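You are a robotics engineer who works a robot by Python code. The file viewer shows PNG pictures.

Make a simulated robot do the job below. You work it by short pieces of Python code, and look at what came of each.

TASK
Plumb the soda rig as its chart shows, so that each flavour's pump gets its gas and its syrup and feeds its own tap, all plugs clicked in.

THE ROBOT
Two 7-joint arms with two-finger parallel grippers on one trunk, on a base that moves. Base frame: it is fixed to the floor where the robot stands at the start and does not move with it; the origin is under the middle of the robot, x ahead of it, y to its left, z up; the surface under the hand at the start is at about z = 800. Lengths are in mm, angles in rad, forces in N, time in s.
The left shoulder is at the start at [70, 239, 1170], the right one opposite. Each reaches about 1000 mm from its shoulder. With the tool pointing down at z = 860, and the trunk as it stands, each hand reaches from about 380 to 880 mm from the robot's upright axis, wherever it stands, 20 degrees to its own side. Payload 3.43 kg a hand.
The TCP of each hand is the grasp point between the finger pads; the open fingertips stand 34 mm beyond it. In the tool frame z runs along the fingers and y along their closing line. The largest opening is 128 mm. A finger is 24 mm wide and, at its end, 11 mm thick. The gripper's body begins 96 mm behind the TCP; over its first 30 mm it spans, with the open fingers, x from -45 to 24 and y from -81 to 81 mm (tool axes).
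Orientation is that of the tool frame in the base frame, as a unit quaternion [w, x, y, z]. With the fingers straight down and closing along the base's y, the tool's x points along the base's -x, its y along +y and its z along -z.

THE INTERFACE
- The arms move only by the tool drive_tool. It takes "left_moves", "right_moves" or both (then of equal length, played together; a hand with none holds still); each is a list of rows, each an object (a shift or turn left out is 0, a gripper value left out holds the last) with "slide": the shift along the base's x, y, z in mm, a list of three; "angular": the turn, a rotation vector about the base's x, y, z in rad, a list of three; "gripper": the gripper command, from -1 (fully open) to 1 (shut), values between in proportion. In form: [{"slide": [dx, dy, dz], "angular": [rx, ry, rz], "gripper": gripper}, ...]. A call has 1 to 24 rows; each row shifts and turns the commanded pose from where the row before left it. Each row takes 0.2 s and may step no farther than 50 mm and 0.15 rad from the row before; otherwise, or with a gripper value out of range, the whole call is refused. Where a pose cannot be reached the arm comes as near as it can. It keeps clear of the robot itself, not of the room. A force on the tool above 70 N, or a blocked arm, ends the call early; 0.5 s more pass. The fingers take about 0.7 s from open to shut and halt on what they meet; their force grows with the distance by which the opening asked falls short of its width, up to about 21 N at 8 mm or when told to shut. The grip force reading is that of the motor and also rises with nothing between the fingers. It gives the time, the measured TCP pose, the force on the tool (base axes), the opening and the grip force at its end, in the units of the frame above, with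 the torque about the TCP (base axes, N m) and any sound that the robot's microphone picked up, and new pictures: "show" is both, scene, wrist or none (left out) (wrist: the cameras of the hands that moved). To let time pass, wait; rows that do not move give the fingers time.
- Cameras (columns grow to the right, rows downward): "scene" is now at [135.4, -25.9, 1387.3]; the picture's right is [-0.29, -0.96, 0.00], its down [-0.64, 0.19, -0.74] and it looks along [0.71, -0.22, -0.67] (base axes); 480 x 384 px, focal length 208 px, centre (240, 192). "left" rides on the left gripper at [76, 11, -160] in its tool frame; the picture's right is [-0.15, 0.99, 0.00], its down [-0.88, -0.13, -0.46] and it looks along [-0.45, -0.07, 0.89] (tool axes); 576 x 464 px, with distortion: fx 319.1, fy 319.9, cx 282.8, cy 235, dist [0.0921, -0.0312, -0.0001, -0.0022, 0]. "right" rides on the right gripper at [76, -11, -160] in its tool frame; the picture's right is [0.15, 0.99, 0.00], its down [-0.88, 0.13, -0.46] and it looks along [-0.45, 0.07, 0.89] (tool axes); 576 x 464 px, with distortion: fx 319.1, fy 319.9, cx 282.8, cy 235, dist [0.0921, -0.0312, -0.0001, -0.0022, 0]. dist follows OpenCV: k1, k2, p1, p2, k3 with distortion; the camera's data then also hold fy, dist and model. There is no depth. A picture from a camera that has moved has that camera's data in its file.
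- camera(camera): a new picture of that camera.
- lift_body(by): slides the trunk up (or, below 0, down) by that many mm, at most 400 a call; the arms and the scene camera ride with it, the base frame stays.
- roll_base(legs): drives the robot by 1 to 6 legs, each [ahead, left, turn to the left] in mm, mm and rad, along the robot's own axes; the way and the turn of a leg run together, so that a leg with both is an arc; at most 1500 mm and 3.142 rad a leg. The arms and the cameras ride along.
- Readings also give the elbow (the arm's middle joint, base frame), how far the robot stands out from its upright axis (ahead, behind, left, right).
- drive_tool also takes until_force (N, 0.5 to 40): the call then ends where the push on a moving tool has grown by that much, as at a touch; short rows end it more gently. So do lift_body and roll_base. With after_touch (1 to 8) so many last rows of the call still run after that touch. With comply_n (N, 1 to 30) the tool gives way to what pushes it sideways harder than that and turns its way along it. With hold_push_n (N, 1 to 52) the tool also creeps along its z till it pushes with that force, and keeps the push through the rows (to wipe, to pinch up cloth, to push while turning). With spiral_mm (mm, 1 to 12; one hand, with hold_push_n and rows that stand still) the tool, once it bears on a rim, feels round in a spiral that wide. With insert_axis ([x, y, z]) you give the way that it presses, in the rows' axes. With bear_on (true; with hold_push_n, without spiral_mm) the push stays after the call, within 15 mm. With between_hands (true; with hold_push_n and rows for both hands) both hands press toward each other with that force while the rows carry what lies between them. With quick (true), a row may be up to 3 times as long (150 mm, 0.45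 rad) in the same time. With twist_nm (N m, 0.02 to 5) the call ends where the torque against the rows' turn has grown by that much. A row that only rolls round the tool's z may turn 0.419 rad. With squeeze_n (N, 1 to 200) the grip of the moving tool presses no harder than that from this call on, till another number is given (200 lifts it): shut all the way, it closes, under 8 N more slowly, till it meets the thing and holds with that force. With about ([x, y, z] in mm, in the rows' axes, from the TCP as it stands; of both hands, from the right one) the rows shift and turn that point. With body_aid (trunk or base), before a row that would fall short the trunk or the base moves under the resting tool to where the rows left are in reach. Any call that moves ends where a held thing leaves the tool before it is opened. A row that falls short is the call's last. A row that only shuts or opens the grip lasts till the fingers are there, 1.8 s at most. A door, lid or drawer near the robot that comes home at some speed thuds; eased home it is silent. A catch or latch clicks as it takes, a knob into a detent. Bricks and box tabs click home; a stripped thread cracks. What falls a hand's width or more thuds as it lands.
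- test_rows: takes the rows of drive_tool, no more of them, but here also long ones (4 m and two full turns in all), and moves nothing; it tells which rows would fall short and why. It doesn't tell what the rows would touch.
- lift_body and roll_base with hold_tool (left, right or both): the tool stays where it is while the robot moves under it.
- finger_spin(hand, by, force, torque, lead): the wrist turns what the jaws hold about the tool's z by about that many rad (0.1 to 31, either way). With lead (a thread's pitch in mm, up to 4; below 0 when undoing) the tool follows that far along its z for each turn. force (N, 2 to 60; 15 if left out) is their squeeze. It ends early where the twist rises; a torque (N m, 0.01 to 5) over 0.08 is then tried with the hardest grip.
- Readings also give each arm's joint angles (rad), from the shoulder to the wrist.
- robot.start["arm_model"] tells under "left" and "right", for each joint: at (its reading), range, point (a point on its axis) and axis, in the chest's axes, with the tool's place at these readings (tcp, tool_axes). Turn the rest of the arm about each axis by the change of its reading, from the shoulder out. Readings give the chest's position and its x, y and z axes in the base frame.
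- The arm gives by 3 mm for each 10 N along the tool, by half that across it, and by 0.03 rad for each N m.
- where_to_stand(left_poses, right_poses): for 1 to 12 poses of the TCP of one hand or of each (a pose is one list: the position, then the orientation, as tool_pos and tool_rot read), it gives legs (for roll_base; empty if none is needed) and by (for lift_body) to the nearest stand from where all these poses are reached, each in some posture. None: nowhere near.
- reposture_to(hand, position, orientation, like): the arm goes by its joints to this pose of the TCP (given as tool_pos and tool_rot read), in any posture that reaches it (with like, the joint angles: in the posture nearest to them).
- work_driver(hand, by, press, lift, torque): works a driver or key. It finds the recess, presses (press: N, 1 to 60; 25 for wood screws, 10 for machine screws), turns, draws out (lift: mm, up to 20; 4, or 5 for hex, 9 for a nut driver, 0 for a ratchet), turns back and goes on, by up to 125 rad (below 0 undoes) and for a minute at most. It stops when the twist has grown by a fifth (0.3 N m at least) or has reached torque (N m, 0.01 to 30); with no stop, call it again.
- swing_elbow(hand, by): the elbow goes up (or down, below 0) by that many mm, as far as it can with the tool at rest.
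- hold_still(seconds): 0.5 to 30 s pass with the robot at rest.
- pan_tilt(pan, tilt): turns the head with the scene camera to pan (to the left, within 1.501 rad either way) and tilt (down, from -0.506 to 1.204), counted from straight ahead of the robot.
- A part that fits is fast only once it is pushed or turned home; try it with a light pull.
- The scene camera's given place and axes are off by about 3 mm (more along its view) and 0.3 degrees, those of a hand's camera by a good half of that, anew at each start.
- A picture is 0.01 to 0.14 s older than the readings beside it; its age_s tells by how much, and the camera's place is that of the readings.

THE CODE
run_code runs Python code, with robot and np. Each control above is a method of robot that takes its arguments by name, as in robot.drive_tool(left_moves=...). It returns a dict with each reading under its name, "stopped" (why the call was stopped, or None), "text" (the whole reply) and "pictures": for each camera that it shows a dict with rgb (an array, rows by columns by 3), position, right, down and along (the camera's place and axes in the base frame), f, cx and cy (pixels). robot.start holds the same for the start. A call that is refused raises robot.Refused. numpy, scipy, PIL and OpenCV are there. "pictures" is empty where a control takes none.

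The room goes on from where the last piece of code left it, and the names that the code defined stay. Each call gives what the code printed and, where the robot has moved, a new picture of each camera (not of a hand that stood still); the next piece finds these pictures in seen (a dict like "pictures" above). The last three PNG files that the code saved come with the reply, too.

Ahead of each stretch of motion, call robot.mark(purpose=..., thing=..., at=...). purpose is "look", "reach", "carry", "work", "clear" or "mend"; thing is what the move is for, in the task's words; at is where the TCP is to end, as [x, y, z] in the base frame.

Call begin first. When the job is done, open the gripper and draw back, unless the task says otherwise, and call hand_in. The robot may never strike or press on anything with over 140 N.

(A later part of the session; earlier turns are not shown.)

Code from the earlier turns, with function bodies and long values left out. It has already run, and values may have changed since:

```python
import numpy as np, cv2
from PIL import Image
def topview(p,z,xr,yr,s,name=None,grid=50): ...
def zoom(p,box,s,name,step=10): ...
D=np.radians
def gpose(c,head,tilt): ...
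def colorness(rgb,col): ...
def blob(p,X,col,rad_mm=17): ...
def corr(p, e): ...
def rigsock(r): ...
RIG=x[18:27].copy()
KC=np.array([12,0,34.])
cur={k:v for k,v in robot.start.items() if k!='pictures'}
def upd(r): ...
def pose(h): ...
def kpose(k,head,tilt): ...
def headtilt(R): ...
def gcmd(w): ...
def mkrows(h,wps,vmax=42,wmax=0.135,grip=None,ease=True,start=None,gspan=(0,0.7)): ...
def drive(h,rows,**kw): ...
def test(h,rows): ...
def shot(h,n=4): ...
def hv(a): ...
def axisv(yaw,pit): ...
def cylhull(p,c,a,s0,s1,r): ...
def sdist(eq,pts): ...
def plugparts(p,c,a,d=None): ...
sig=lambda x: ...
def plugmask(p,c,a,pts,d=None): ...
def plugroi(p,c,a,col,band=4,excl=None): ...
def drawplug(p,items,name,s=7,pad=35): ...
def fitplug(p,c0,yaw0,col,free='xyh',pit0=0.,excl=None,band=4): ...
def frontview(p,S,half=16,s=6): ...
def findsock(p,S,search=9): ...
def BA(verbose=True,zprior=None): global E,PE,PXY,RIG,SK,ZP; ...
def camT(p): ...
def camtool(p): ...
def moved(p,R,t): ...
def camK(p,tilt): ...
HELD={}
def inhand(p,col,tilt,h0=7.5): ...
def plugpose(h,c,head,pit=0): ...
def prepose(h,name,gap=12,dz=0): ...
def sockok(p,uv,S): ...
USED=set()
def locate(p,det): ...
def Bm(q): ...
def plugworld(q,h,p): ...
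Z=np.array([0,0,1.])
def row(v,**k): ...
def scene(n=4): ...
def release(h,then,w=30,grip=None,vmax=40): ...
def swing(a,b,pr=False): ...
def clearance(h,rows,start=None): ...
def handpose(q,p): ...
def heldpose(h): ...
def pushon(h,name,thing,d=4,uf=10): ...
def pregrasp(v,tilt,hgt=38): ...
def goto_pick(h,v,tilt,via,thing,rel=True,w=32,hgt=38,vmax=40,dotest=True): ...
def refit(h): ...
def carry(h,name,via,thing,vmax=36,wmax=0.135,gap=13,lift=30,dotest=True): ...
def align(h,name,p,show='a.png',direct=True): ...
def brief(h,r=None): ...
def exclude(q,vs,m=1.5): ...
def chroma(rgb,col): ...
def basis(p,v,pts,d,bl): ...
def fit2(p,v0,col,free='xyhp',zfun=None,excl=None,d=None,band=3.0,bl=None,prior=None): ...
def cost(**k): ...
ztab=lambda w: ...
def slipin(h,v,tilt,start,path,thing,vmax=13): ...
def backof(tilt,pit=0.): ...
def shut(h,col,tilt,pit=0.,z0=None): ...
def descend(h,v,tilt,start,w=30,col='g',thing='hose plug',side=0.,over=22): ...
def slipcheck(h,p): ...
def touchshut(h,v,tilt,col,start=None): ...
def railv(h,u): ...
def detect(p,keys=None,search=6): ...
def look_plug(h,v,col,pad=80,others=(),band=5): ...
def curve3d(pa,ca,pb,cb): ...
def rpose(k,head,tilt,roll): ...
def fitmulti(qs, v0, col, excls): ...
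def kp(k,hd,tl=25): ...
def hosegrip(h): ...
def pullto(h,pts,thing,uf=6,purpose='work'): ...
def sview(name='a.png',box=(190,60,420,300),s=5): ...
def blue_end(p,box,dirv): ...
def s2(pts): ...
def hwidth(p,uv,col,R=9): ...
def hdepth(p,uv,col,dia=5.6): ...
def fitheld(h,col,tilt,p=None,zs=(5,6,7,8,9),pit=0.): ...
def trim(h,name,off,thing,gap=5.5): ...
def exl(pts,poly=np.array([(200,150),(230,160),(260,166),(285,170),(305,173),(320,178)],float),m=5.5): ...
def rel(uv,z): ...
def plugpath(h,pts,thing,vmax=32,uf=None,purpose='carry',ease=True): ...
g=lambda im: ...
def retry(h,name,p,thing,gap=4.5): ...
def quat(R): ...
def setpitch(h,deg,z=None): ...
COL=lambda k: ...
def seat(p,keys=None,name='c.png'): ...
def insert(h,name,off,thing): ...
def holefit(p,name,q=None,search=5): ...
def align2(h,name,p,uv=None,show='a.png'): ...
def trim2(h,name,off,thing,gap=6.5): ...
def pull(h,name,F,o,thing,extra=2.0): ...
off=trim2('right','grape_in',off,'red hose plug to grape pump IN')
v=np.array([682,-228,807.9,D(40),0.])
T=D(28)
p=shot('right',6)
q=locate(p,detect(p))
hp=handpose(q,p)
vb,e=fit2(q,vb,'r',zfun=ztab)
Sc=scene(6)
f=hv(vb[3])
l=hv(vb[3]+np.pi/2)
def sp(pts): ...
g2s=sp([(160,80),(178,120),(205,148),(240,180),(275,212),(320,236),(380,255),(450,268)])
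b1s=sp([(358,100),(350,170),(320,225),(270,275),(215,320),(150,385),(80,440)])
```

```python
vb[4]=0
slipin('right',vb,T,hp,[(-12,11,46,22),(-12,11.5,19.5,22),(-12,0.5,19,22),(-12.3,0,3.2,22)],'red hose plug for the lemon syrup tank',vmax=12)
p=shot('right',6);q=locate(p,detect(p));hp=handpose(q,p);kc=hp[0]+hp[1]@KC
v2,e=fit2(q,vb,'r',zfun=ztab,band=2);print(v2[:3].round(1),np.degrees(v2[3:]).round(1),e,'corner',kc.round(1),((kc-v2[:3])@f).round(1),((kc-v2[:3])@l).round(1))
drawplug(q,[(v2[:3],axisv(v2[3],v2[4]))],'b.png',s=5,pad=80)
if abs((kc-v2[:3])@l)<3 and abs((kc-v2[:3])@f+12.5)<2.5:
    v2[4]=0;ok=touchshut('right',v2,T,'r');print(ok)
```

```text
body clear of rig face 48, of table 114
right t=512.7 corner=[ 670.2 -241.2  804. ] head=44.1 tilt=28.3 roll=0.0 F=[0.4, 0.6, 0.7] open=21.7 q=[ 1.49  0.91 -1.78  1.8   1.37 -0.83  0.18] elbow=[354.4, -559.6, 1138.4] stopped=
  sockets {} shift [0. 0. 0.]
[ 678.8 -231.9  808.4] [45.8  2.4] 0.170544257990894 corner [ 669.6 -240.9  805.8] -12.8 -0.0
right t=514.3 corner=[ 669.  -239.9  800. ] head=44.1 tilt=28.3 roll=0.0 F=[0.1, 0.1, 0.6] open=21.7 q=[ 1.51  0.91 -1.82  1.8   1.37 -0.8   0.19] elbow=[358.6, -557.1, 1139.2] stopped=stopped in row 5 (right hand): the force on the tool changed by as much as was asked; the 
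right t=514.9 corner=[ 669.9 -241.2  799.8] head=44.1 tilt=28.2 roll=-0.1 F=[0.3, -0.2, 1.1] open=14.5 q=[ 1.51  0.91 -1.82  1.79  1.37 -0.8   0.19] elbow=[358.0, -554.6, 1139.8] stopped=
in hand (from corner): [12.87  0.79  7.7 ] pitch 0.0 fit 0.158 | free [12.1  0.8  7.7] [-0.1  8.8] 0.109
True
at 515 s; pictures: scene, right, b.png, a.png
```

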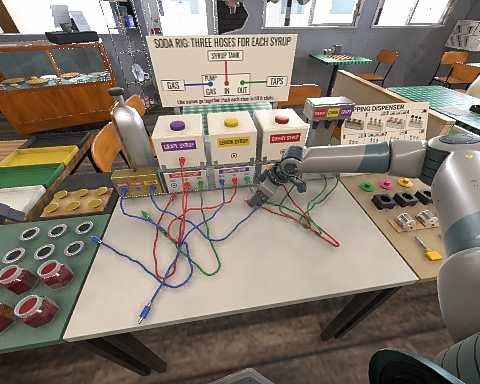

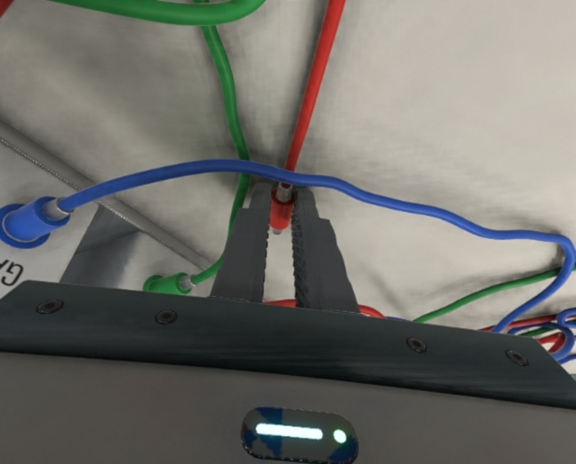

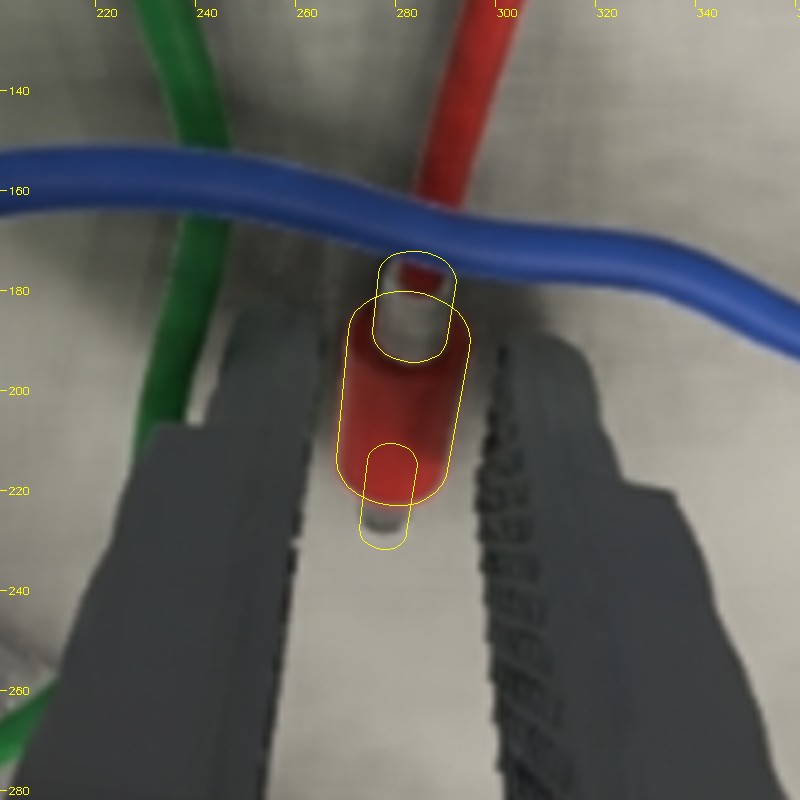

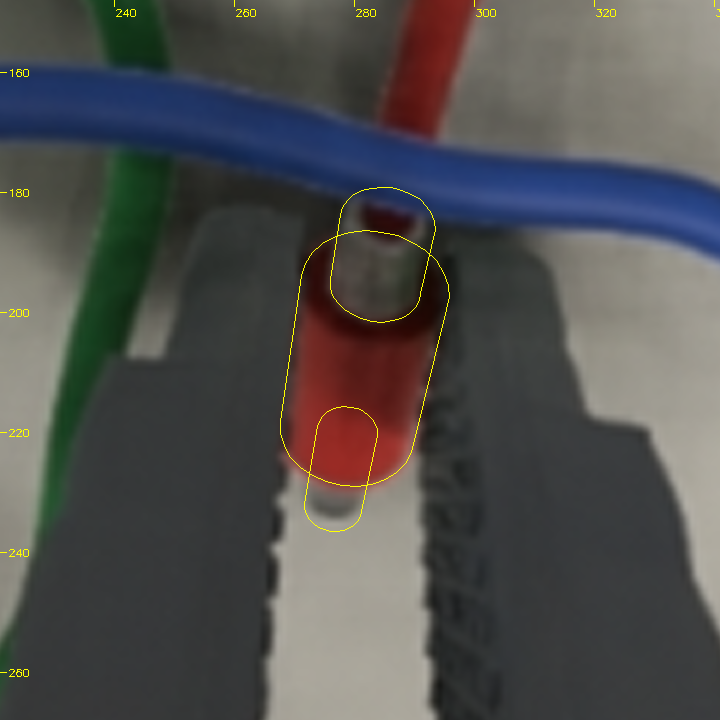

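```python
h='right';c,hd=heldpose(h)
wps=[plugpose(h,c+np.array([0,3,55]),D(40)),plugpose(h,(700,-205,935),D(15)),prepose(h,'tank_lemon',15)]
rows=mkrows(h,wps,vmax=30,ease=False);clearance(h,rows);t=test(h,rows);assert 'every row is in reach' in t['text']
robot.mark(purpose='carry',thing='red hose plug to the lemon syrup tank',at=[float(x) for x in wps[-1][0]])
r=drive(h,rows,until_force=6)
pA=shot(h);slipcheck(h,pA);off=align2(h,'tank_lemon',pA)
Sc=scene(6);zoom(Sc,(200,130,370,265),6.5,'b.png',0);
```

```text
body clear of rig face 52, of table 135
test: every row is in reach
right t=523.1 corner=[ 727.2 -184.7  955.2] head=-7.4 tilt=27.8 roll=-0.2 F=[-0.7, -1.1, -1.0] open=14.5 q=[ 1.75  0.61 -1.74  1.75  1.23 -1.35  1.33] elbow=[434.6, -457.1, 1226.2] stopped=
  in hand now [12.9 -0.2  7.7] [2.2 9.7] was [12.1  0.8  7.7] [-0.1  8.8] fit 0.13
  hole at [270.9 245.4] predicted [271.3 244. ]
  sockets {'cherry_gas': [0.1, 0.1], 'tank_lemon': [-0.1, -0.2]} shift [ 0.2 -0.9 -0.6]
  tank_lemon: gap 16.4, need left -2.3, up 0.9; plug yaw 0.4 pitch -0.1
at 524 s; pictures: scene, right, c.png, a.png, b.png
```

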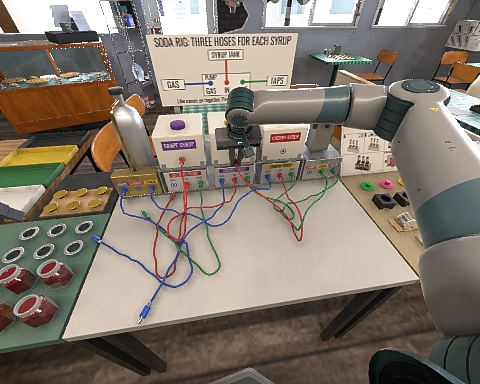

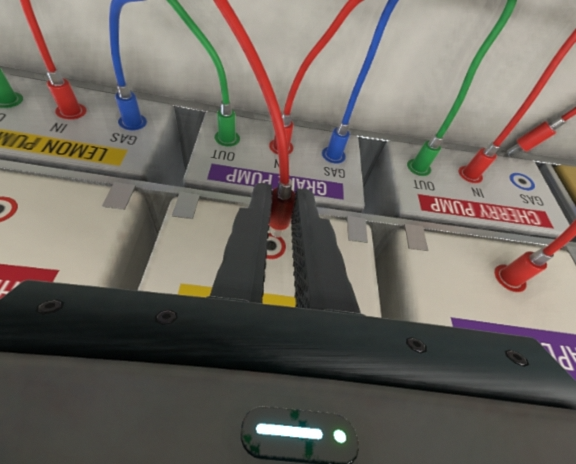

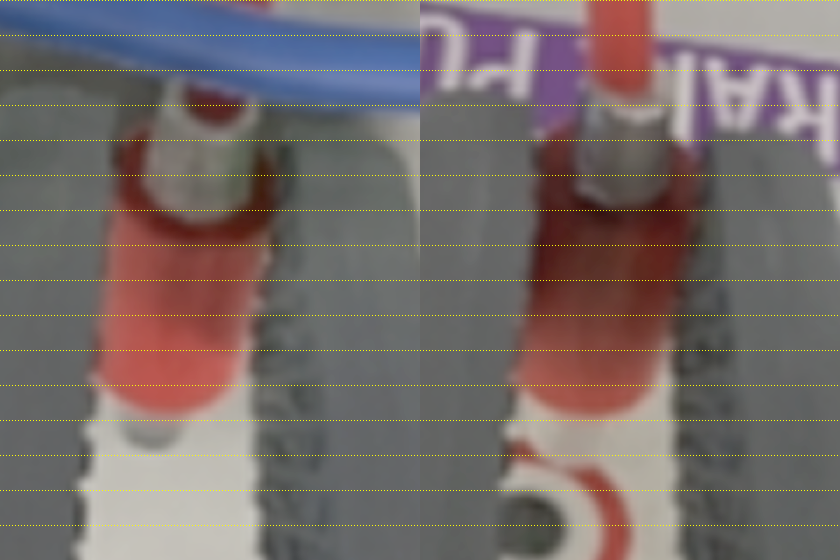

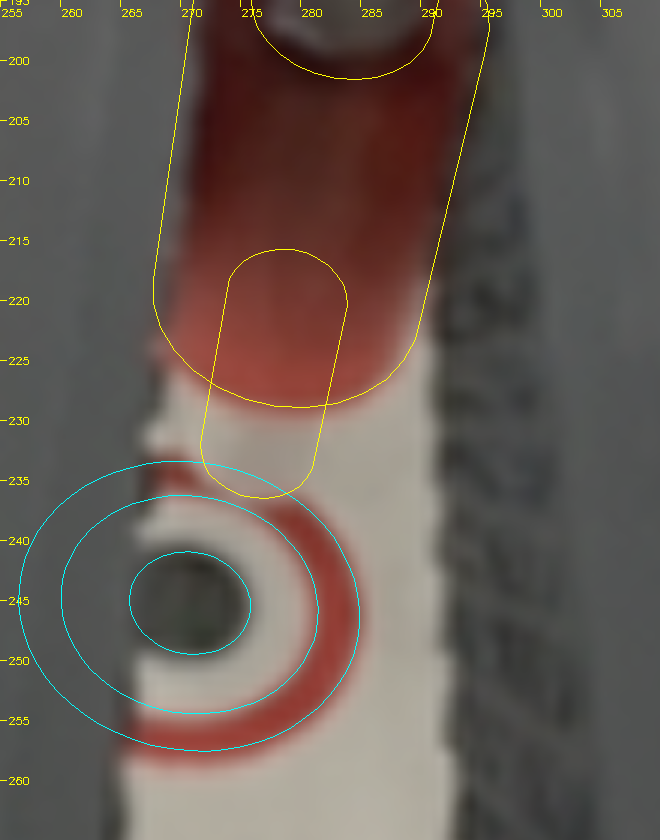

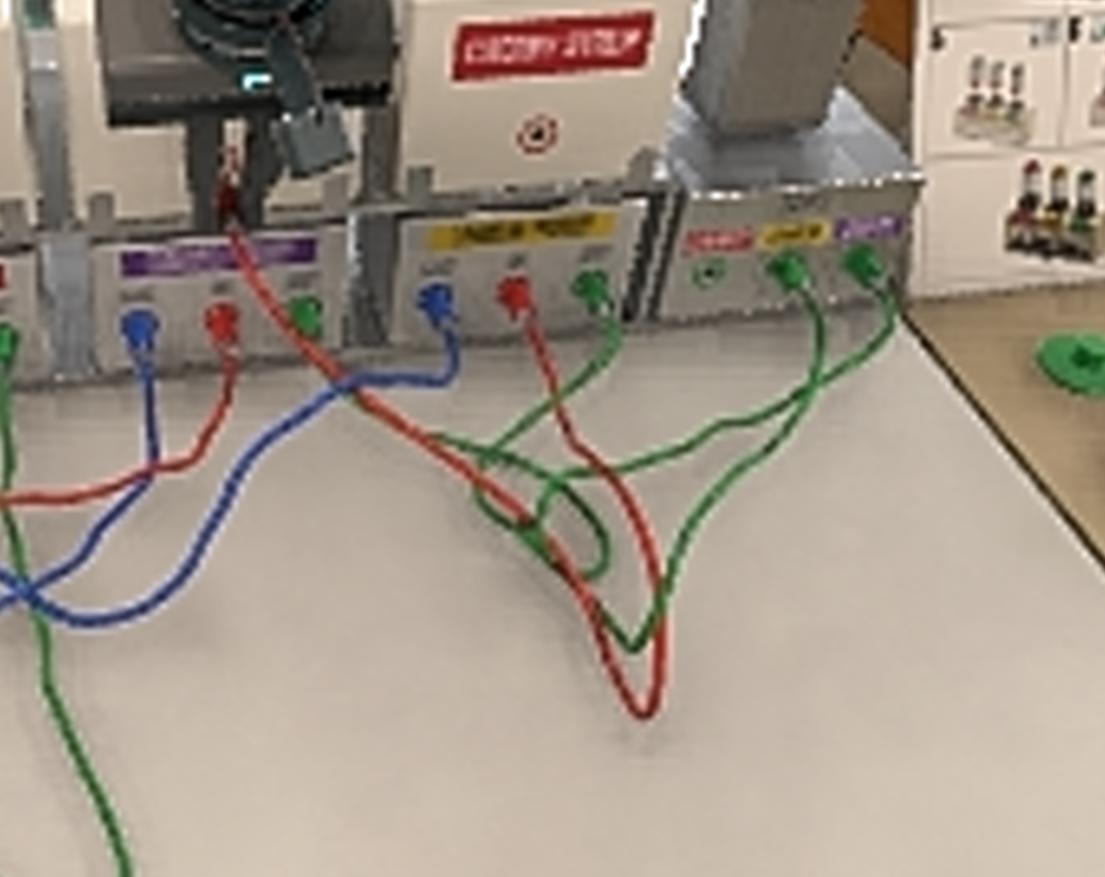

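```python
import inspect
print(HELD['right']['v'], HELD['right']['tilt'])
p=shot('right',3)
```

```text
[12.86861231  0.47138375  7.7         0.          0.        ] 0.4886921905584123
at 524 s; pictures: none, as the robot has not moved
```

```python
h='right'
ck=camK(p,HELD[h]['tilt'])
for z in (6,7,7.7,8.5,9.5):
    for pit in (0,3,5.5,8):
        v,e=fit2(ck,[12.9,0,z,0,D(pit)],'r',free='xy',band=1.5)
        print(z,pit,v[:3].round(1),round(e,3))
im=zoom((255*(p['rgb']/255.)**0.6).astype(np.uint8),(240,150,330,280),7,None,0);Image.fromarray(im).save('b.png')
Image.fromarray(p['rgb']).save('a.png')
```

```text
6 0 [15.6  0.2  6. ] 0.251
6 3 [15.2 -0.1  6. ] 0.22
6 5.5 [15.1 -0.2  6. ] 0.196
6 8 [15.1 -0.3  6. ] 0.171
7 0 [14.7  0.2  7. ] 0.249
7 3 [14.2 -0.   7. ] 0.219
7 5.5 [13.9 -0.2  7. ] 0.189
7 8 [13.8 -0.4  7. ] 0.17
7.7 0 [13.8  0.2  7.7] 0.245
7.7 3 [13.3 -0.1  7.7] 0.214
7.7 5.5 [12.9 -0.3  7.7] 0.185
7.7 8 [12.9 -0.4  7.7] 0.169
8.5 0 [12.7  0.   8.5] 0.242
8.5 3 [12.1 -0.2  8.5] 0.208
8.5 5.5 [11.9 -0.4  8.5] 0.183
8.5 8 [11.9 -0.5  8.5] 0.168
9.5 0 [11.3 -0.1  9.5] 0.238
9.5 3 [10.8 -0.4  9.5] 0.203
9.5 5.5 [10.5 -0.6  9.5] 0.178
9.5 8 [10.7 -0.6  9.5] 0.167
at 524 s; pictures: b.png, a.png
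```

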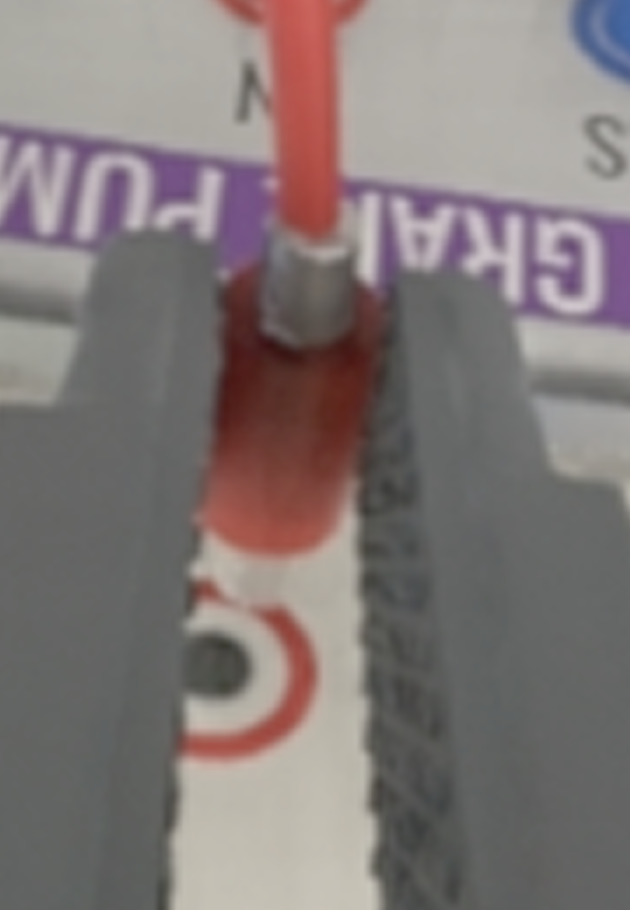

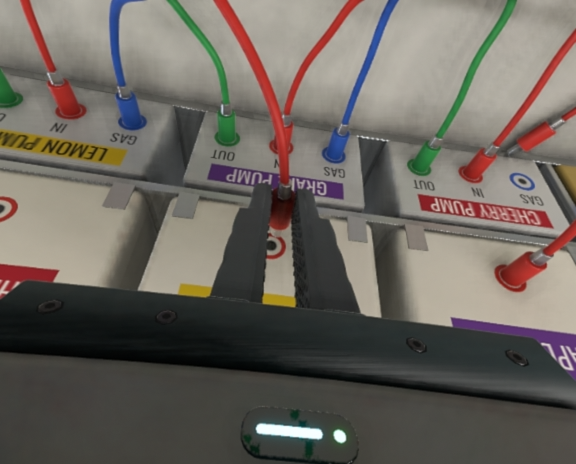

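```python
for z in (6,7.7,9.5):
    for pit in (8,10,12,14,17,20):
        v,e=fit2(ck,[12.9,0,z,0,D(pit)],'r',free='xy',band=1.5)
        print(z,pit,v[:3].round(1),round(e,3))
ck0=camK(HELD[h]['pic'],HELD[h]['tilt'])
print('at grasp')
for pit in (-3,0,3,6,9,12):
    v,e=fit2(ck0,[12.9,0,7.7,0,D(pit)],'r',free='xy',band=1.5)
    print(pit,v[:3].round(1),round(e,3))
ims=[]
for pit in (0,5.5,10):
    v,e=fit2(ck,[12.9,0,7.7,0,D(pit)],'r',free='xy',band=1.5)
    box=(255,170,310,255);im=zoom((255*(p['rgb']/255.)**0.8).astype(np.uint8),box,8,None,0)
    for P_,_ in plugparts(ck,v[:3],axisv(0,D(pit))): cv2.polylines(im,[((P_-box[:2])*8).round().astype(np.int32)],True,(255,255,0),1)
    ims.append(im)
Image.fromarray(np.hstack(ims)).save('a.png')
box=(255,170,310,255);im=zoom((255*(HELD[h]['pic']['rgb']/255.)**0.8).astype(np.uint8),box,8,None,0)
for P_,_ in plugparts(ck0,HELD[h]['v'][:3],axisv(0,0)): cv2.polylines(im,[((P_-box[:2])*8).round().astype(np.int32)],True,(255,255,0),1)
Image.fromarray(im).save('b.png')
```

```text
6 8 [15.1 -0.3  6. ] 0.171
6 10 [15.2 -0.3  6. ] 0.163
6 12 [15.5 -0.4  6. ] 0.161
6 14 [15.7 -0.4  6. ] 0.164
6 17 [16.  -0.3  6. ] 0.18
6 20 [16.5 -0.3  6. ] 0.199
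7.7 8 [12.9 -0.4  7.7] 0.169
7.7 10 [13.1 -0.5  7.7] 0.164
7.7 12 [13.4 -0.6  7.7] 0.166
7.7 14 [13.6 -0.6  7.7] 0.175
7.7 17 [14.1 -0.6  7.7] 0.194
7.7 20 [14.8 -0.5  7.7] 0.216
9.5 8 [10.7 -0.6  9.5] 0.167
9.5 10 [11.  -0.7  9.5] 0.167
9.5 12 [11.2 -0.8  9.5] 0.175
9.5 14 [11.5 -0.8  9.5] 0.187
9.5 17 [12.1 -0.8  9.5] 0.206
9.5 20 [13.  -0.7  9.5] 0.222
at grasp
-3 [13.3  0.8  7.7] 0.16
0 [12.9  0.8  7.7] 0.158
3 [12.4  0.8  7.7] 0.136
6 [12.1  0.8  7.7] 0.112
9 [12.1  0.8  7.7] 0.11
12 [12.1  0.8  7.7] 0.118
at 524 s; pictures: a.png, b.png
```

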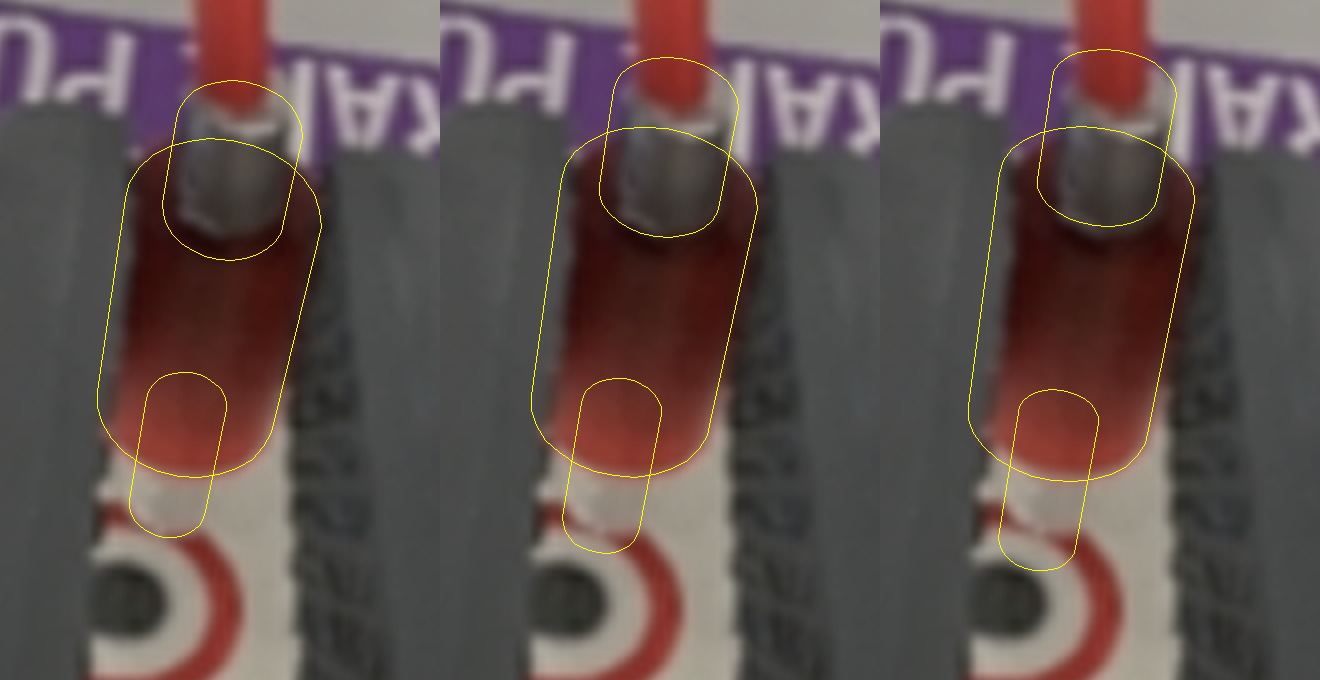

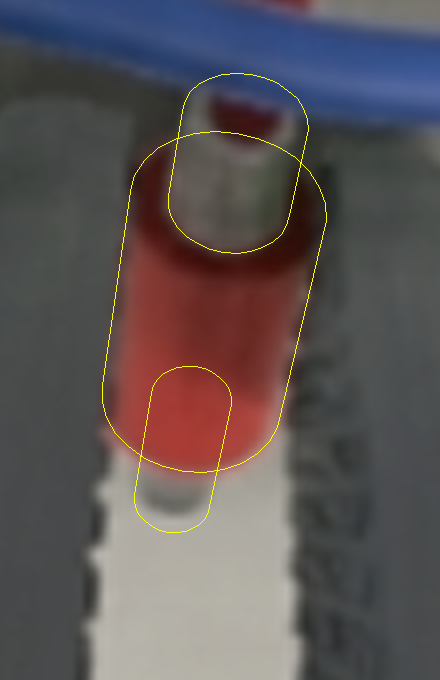

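```python
HELD[h]['pic']=p
setpitch(h,5.2,z=7.7)
HELD[h]['v'][1]=0.0
off=align2(h,'tank_lemon',p)
thing='red syrup hose plug of the lemon pump, to the lemon tank'
q=locate(p,{**detect(p),'tank_lemon':holefit(p,'tank_lemon')[0]});st=handpose(q,p);tp=prepose(h,'tank_lemon',7)
rows=mkrows(h,[tp],vmax=5,wmax=0.04,start=st,ease=False);print(len(rows),rows[0])
robot.mark(purpose='carry',thing=thing,at=[float(x) for x in tp[0]]);drive(h,rows)
p=shot(h);off=align2(h,'tank_lemon',p,show='c.png')
```

```text
held [13.  -0.2  7.7] 5.2 0.189
  hole at [271.2 245.3] predicted [271.2 243.9]
  sockets {'cherry_gas': [0.1, 0.2], 'tank_lemon': [-0.1, -0.2]} shift [-0.1 -0.9 -0.8]
  tank_lemon: gap 16.5, need left -1.7, up -1.8; plug yaw 0.5 pitch 5.1
  sockets {'cherry_gas': [0.1, 0.2], 'tank_lemon': [-0.1, -0.2]} shift [-0.1 -0.9 -0.8]
3 {'slide': [3.8574898265970887, -1.012441713904792, 0.7256698915551851], 'angular': [0.005094685076979159, 0.028970968085988487, -0.0026758993239542226]}
right t=524.7 corner=[ 737.3 -189.4  957.9] head=-7.8 tilt=23.0 roll=0.3 F=[-0.7, -0.4, -1.0] open=14.5 q=[ 1.75  0.59 -1.71  1.64  1.34 -1.36  1.22] elbow=[436.9, -450.1, 1226.3] stopped=
  hole at [275.1 240. ] predicted [276.5 240. ]
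  sockets {'cherry_gas': [0.1, 0.1], 'tank_lemon': [-0.0, -0.1]} shift [ 0.8  0.  -0.6]
  tank_lemon: gap 5.5, need left 0.3, up -0.1; plug yaw -0.1 pitch 0.1
at 525 s; pictures: scene, right, a.png, c.png
```

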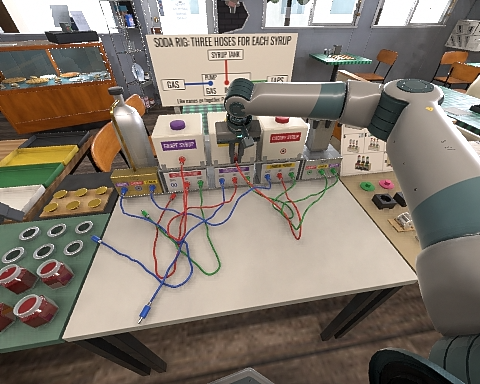

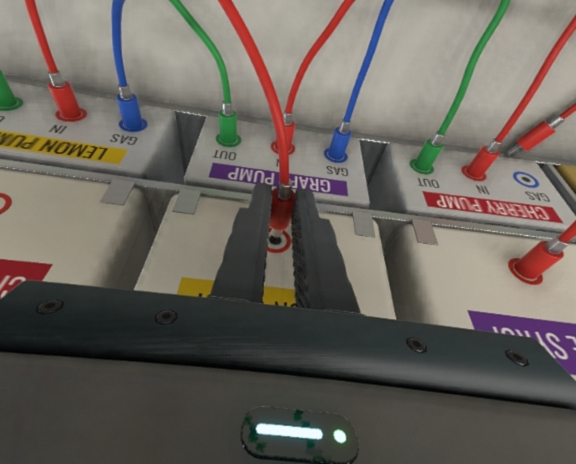

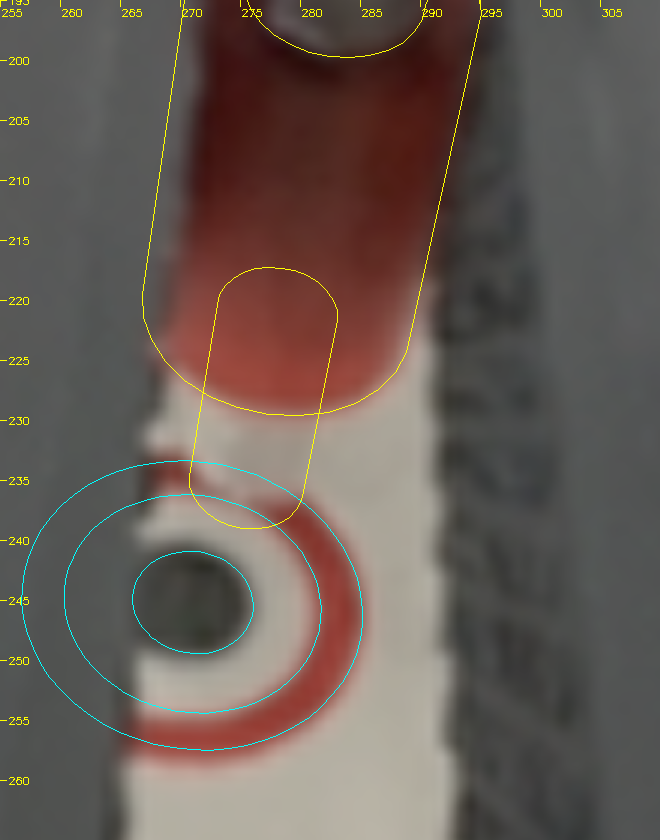

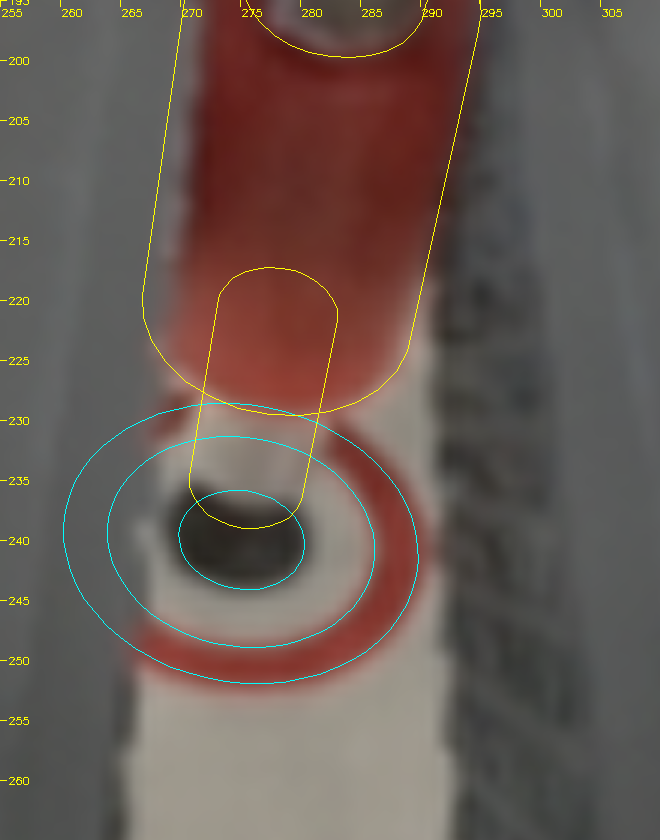

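```python
ok=insert(h,'tank_lemon',off,thing);print(ok,len(USED))
```

```text
right t=527.9 corner=[ 757.2 -192.5  957.8] head=-7.9 tilt=21.7 roll=0.0 F=[-6.3, 0.1, 1.5] open=14.4 q=[ 1.74  0.56 -1.7   1.53  1.36 -1.37  1.15] elbow=[446.3, -440.5, 1223.1] stopped=stopped in row 10 (right hand): the force on the tool changed by as much as was asked; the
   extra {'heard': 'snap'}
  sockets {'cherry_gas': [-0.0, -0.0]} shift [-0.1 -0.5 -0. ]
  tank_lemon: gap -14.4, need left 1.0, up -0.5; plug yaw -0.1 pitch -1.1
  heard snap push 6.3
right t=529.1 corner=[ 756.2 -191.3  957.1] head=-8.3 tilt=23.3 roll=0.3 F=[8.3, -1.3, -1.3] open=14.5 q=[ 1.74  0.57 -1.7   1.57  1.33 -1.36  1.18] elbow=[443.2, -445.6, 1222.3] stopped=
  sockets {'cherry_gas': [0.1, -0.0]} shift [ 0.7 -0.  -0.5]
  tank_lemon: gap -13.9, need left 1.1, up -0.9; plug yaw -0.4 pitch 0.6
  pull 8.4 N, moved out 0.5 heard None force stop False
True 14
at 529 s; pictures: scene, right, a.png
```

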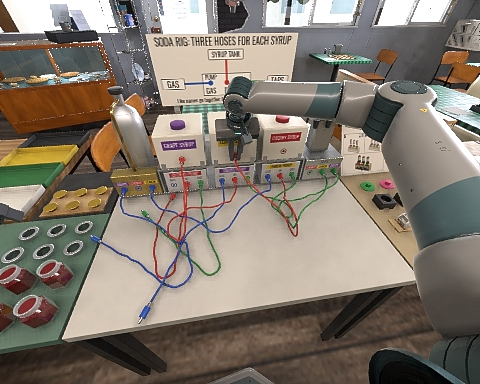

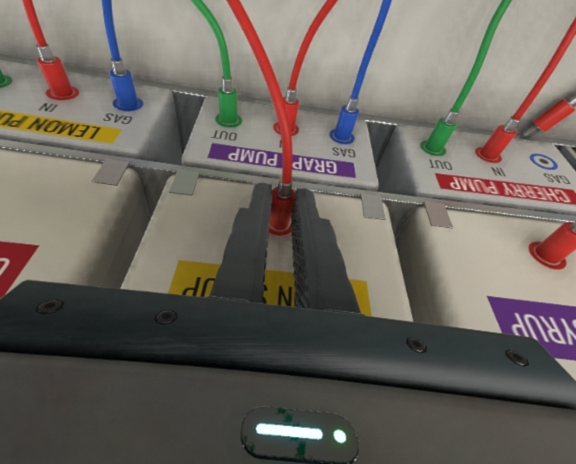

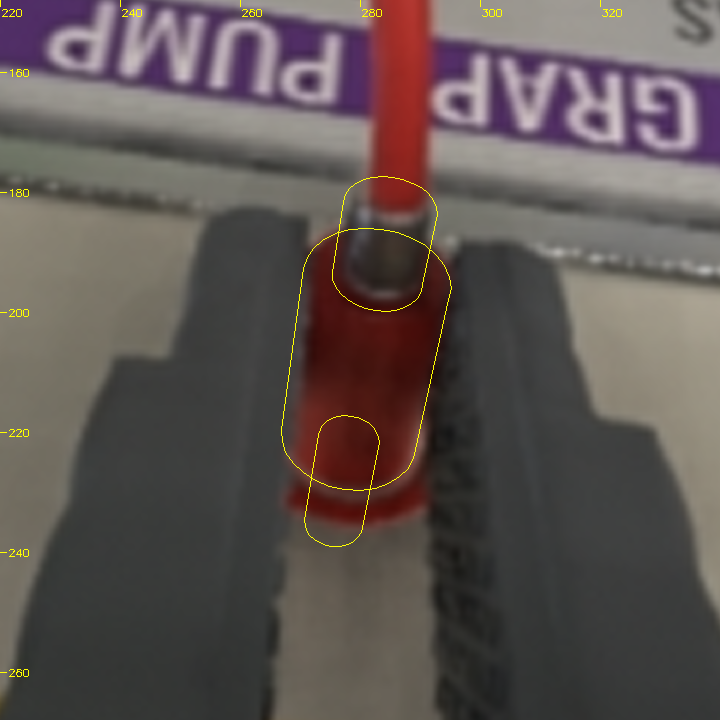

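```python
Sc=scene(8);topview(Sc,803,(230,900),(-700,420),1.1,'b.png')
im=zoom(Sc['rgb'],(80,150,350,340),5,None,20);Image.fromarray(im).save('a.png')
```

```text
at 529 s; pictures: b.png, a.png
```

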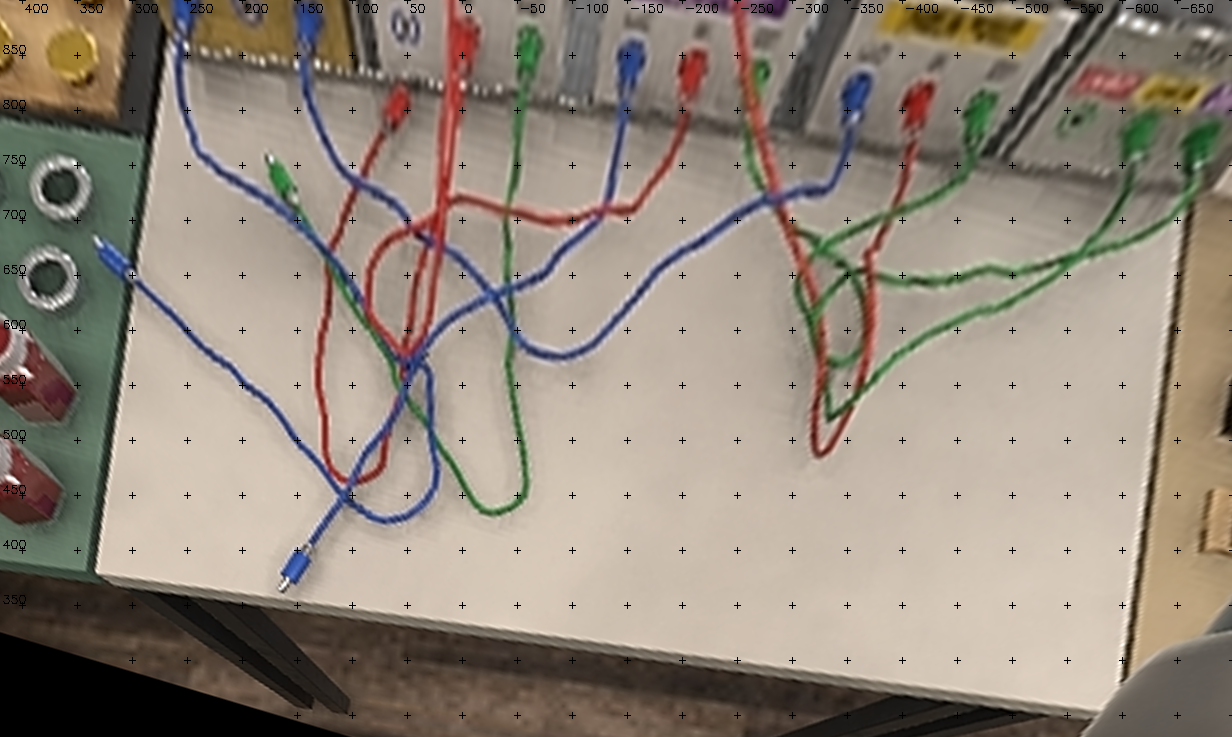

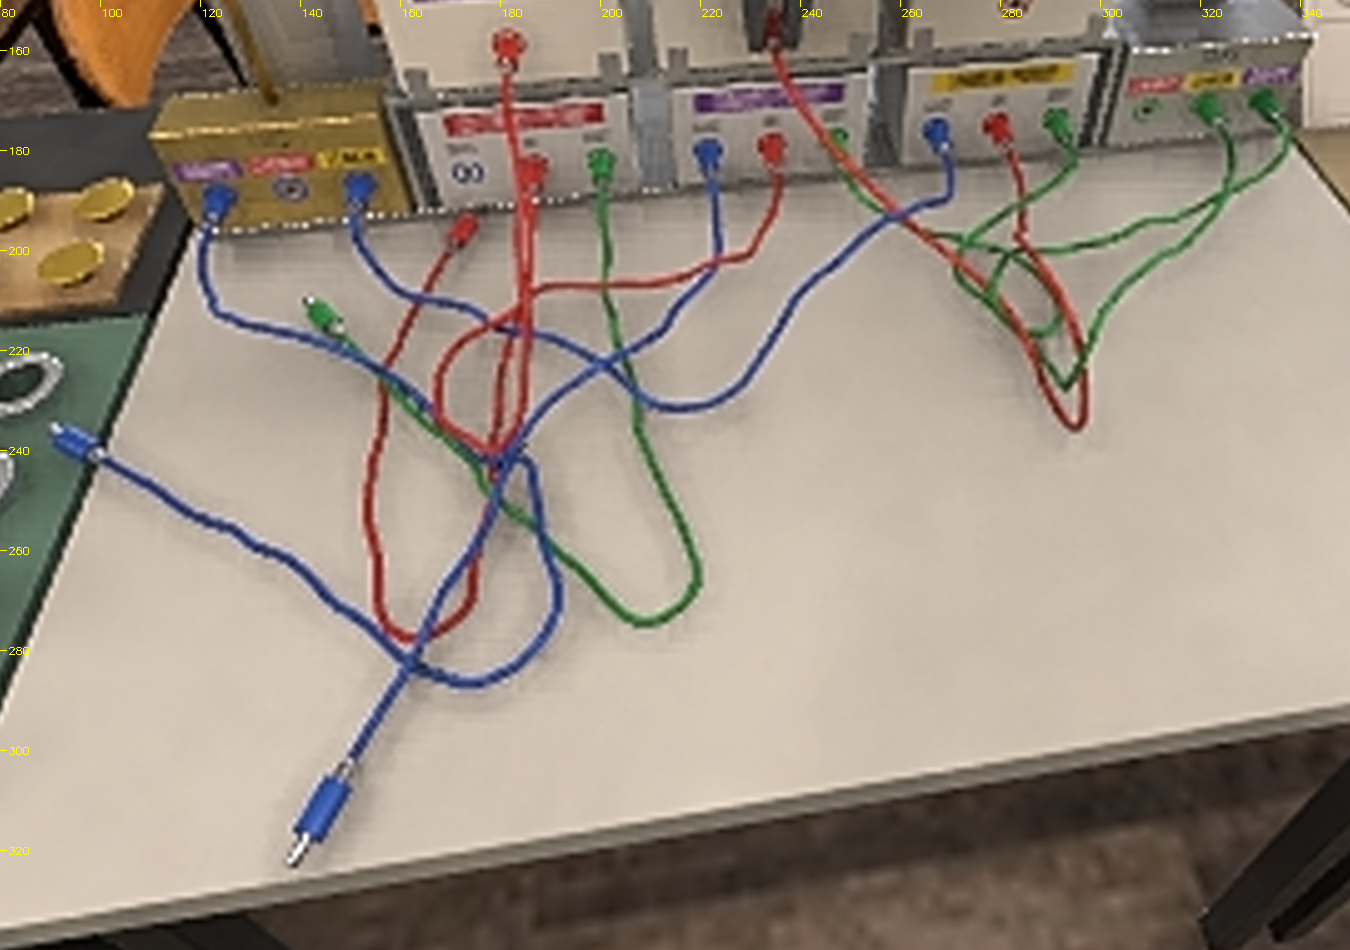

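```python
h='right';T=D(25)
v=np.array([738,168,807.9,D(30),0])
thingG='green hose plug of the cherry pump'
r=goto_pick(h,v,T,[(715,-178,1020,-5,24),(690,40,1015,15,25),(712,148,925,28,25)],thingG,rel=True,w=30,hgt=62)
vb,e,hp,q=look_plug(h,v,'g',pad=110)
```

```text
15 rows
  body clear of rig face 29, of table 175
test: every row is in reach
right t=530.5 corner=[ 756.1 -190.8  957.4] head=-8.0 tilt=23.3 roll=0.4 F=[0.4, -0.2, 0.2] open=32.5 q=[ 1.73  0.57 -1.7   1.57  1.33 -1.36  1.18] elbow=[443.3, -444.2, 1222.0] stopped=
right t=533.9 corner=[723.9 161.1 863.8] head=29.9 tilt=24.7 roll=-0.1 F=[-0.2, 0.7, -0.3] open=30.7 q=[ 1.57 -0.02 -1.7   1.25  1.3  -1.14  0.83] elbow=[498.1, -198.5, 1158.6] stopped=
  sockets {'cherry_gas': [0.1, -0.1]} shift [ 1.1 -1.1  0.4]
  plug [729.  161.3 808.3] heading, pitch [29.6  1.8] fit 0.047
at 534 s; pictures: scene, right, b.png
```

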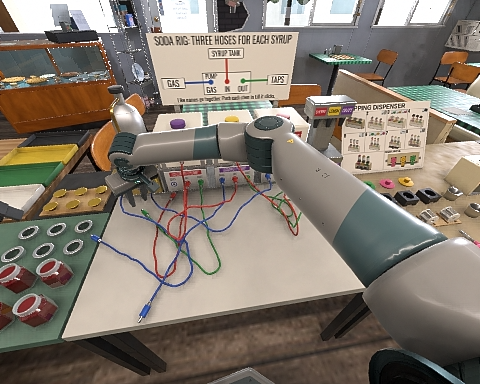

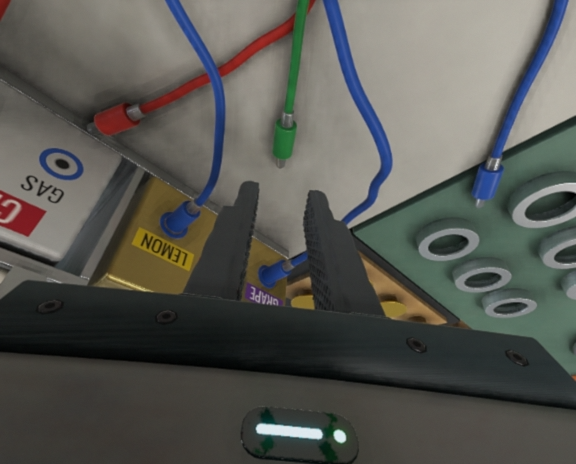

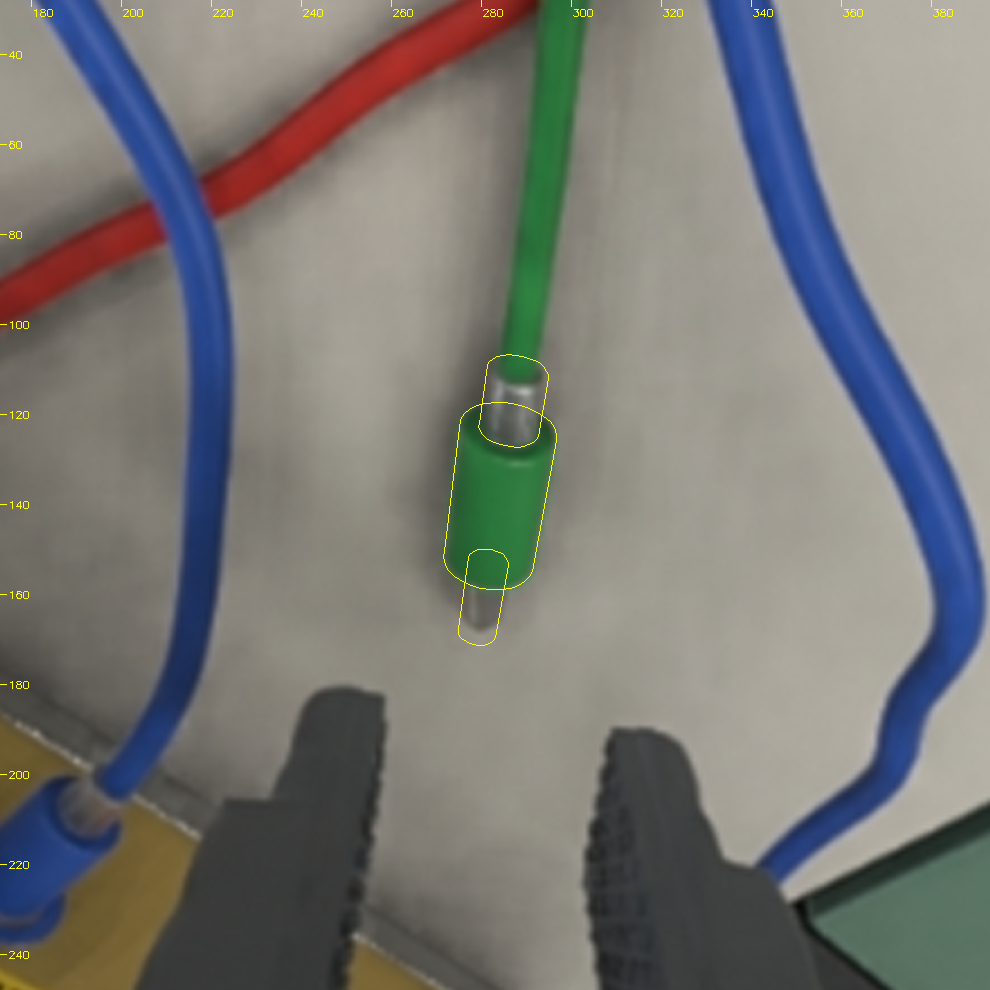

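```python
vb[4]=0
ok=descend(h,vb,T,hp,w=28,col='g',thing=thingG);print(ok,HELD[h]['v'])
Sc=scene(6);im=zoom(Sc['rgb'],(100,170,260,330),6,None,20);Image.fromarray(im).save('c.png')
```

```text
body clear of rig face 62, of table 117
right t=535.6 corner=[718.1 153.9 804.1] head=29.7 tilt=24.9 roll=0.1 F=[0.3, 0.4, 0.1] open=28.1 q=[ 1.48 -0.   -1.74  1.26  1.2  -1.07  0.87] elbow=[499.0, -205.1, 1124.2] stopped=
right t=537.0 corner=[716.3 155.1 799.4] head=29.7 tilt=24.9 roll=0.1 F=[-0.6, -0.6, 1.2] open=28.2 q=[ 1.47 -0.01 -1.76  1.25  1.19 -1.06  0.88] elbow=[497.7, -204.6, 1123.9] stopped=stopped in row 5 (right hand): the force on the tool changed by as much as was asked; the 
right t=537.6 corner=[715.9 154.1 800. ] head=29.7 tilt=24.8 roll=-0.0 F=[0.9, -1.1, 1.3] open=14.3 q=[ 1.47 -0.01 -1.76  1.25  1.19 -1.06  0.88] elbow=[497.7, -204.6, 1123.9] stopped=
in hand (from corner): [14.29  0.48  7.7 ] pitch 0.0 fit 0.118 | free [14.3  0.7  7.7] [0.9 0.7] 0.109
True [14.28731719  0.28972207  7.7         0.          0.        ]
at 538 s; pictures: scene, right, a.png, c.png
```

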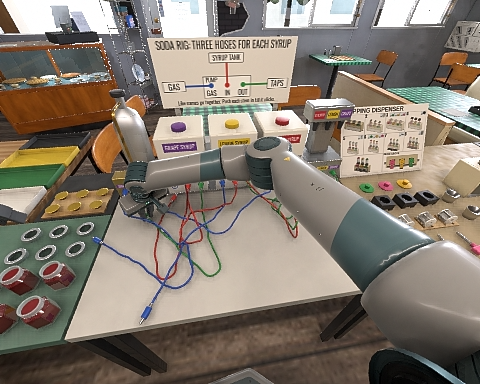

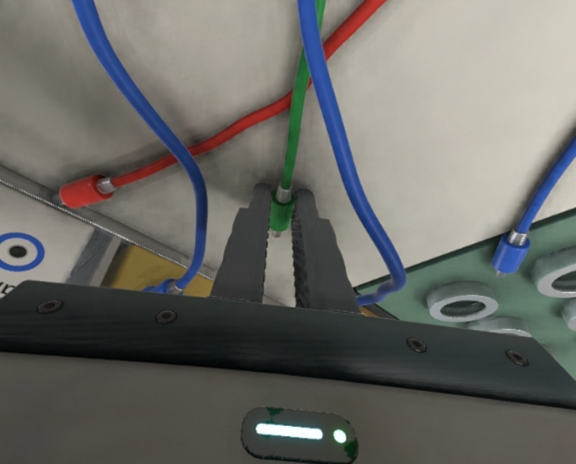

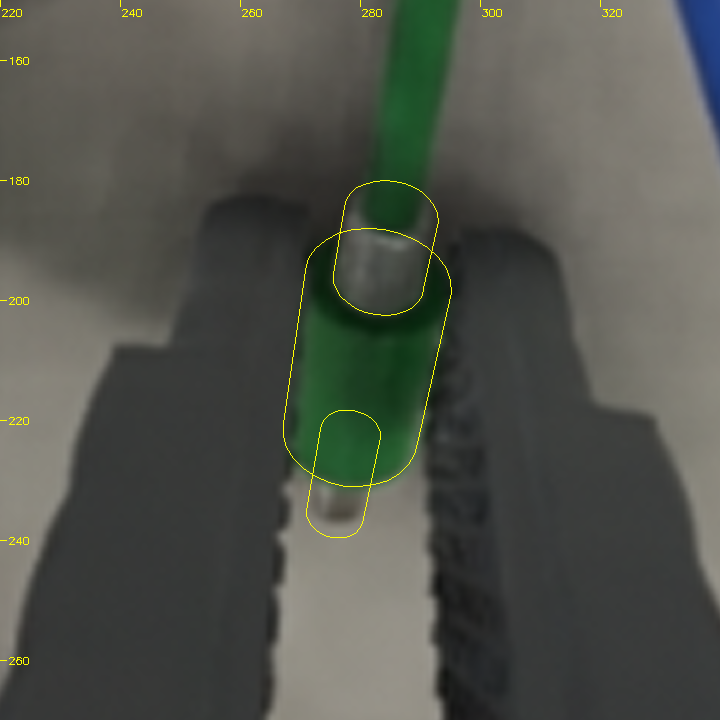

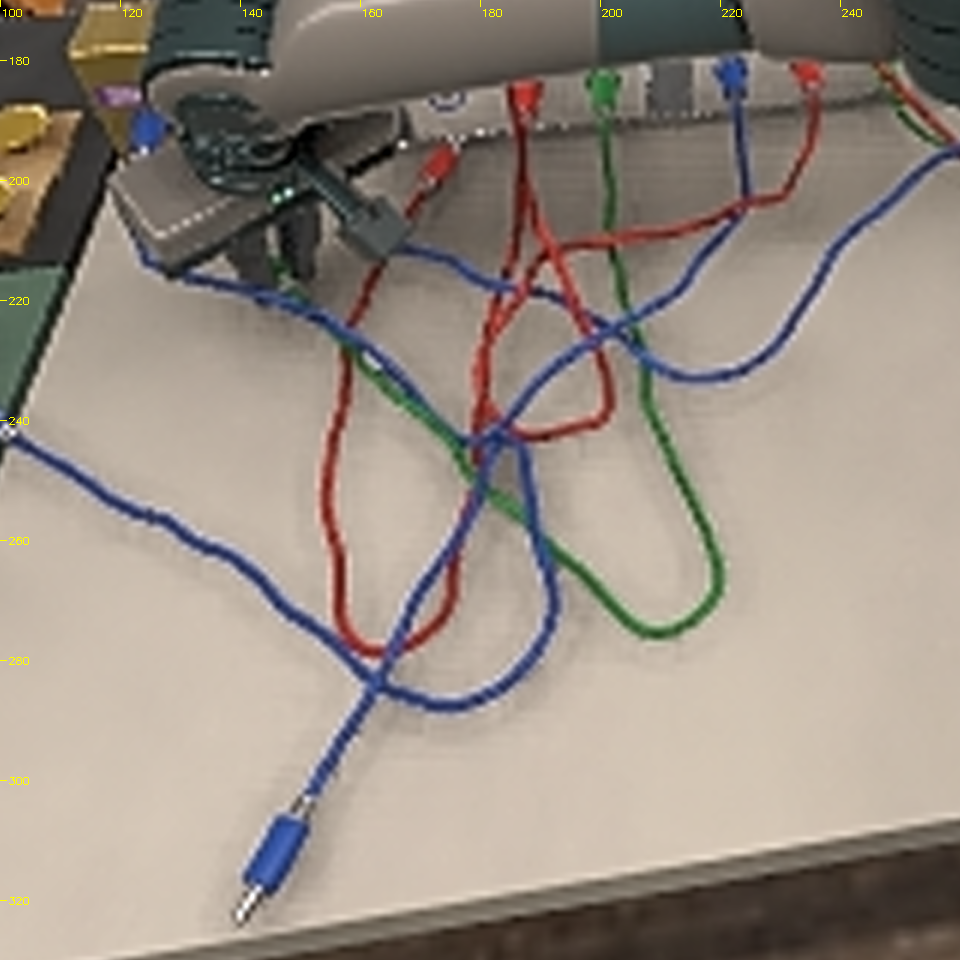

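```python
thing='green hose plug of the cherry pump, to the cherry tap'
r=plugpath(h,[(730,152,880,29),(712,105,980,20),(675,10,1055,5)],thing,vmax=30)
Sc=scene(6);im=zoom(Sc['rgb'],(80,130,300,330),5,None,20);Image.fromarray(im).save('c.png')
```

```text
12 rows
  body clear of rig face 66, of table 126
test: every row is in reach
right t=540.5 corner=[ 662.6    9.4 1049.4] head=5.1 tilt=25.2 roll=0.2 F=[0.4, 1.1, -0.4] open=14.3 q=[ 1.85  0.29 -1.59  1.72  1.41 -1.48  1.35] elbow=[472.7, -329.8, 1285.3] stopped=
at 541 s; pictures: scene, right, c.png
```

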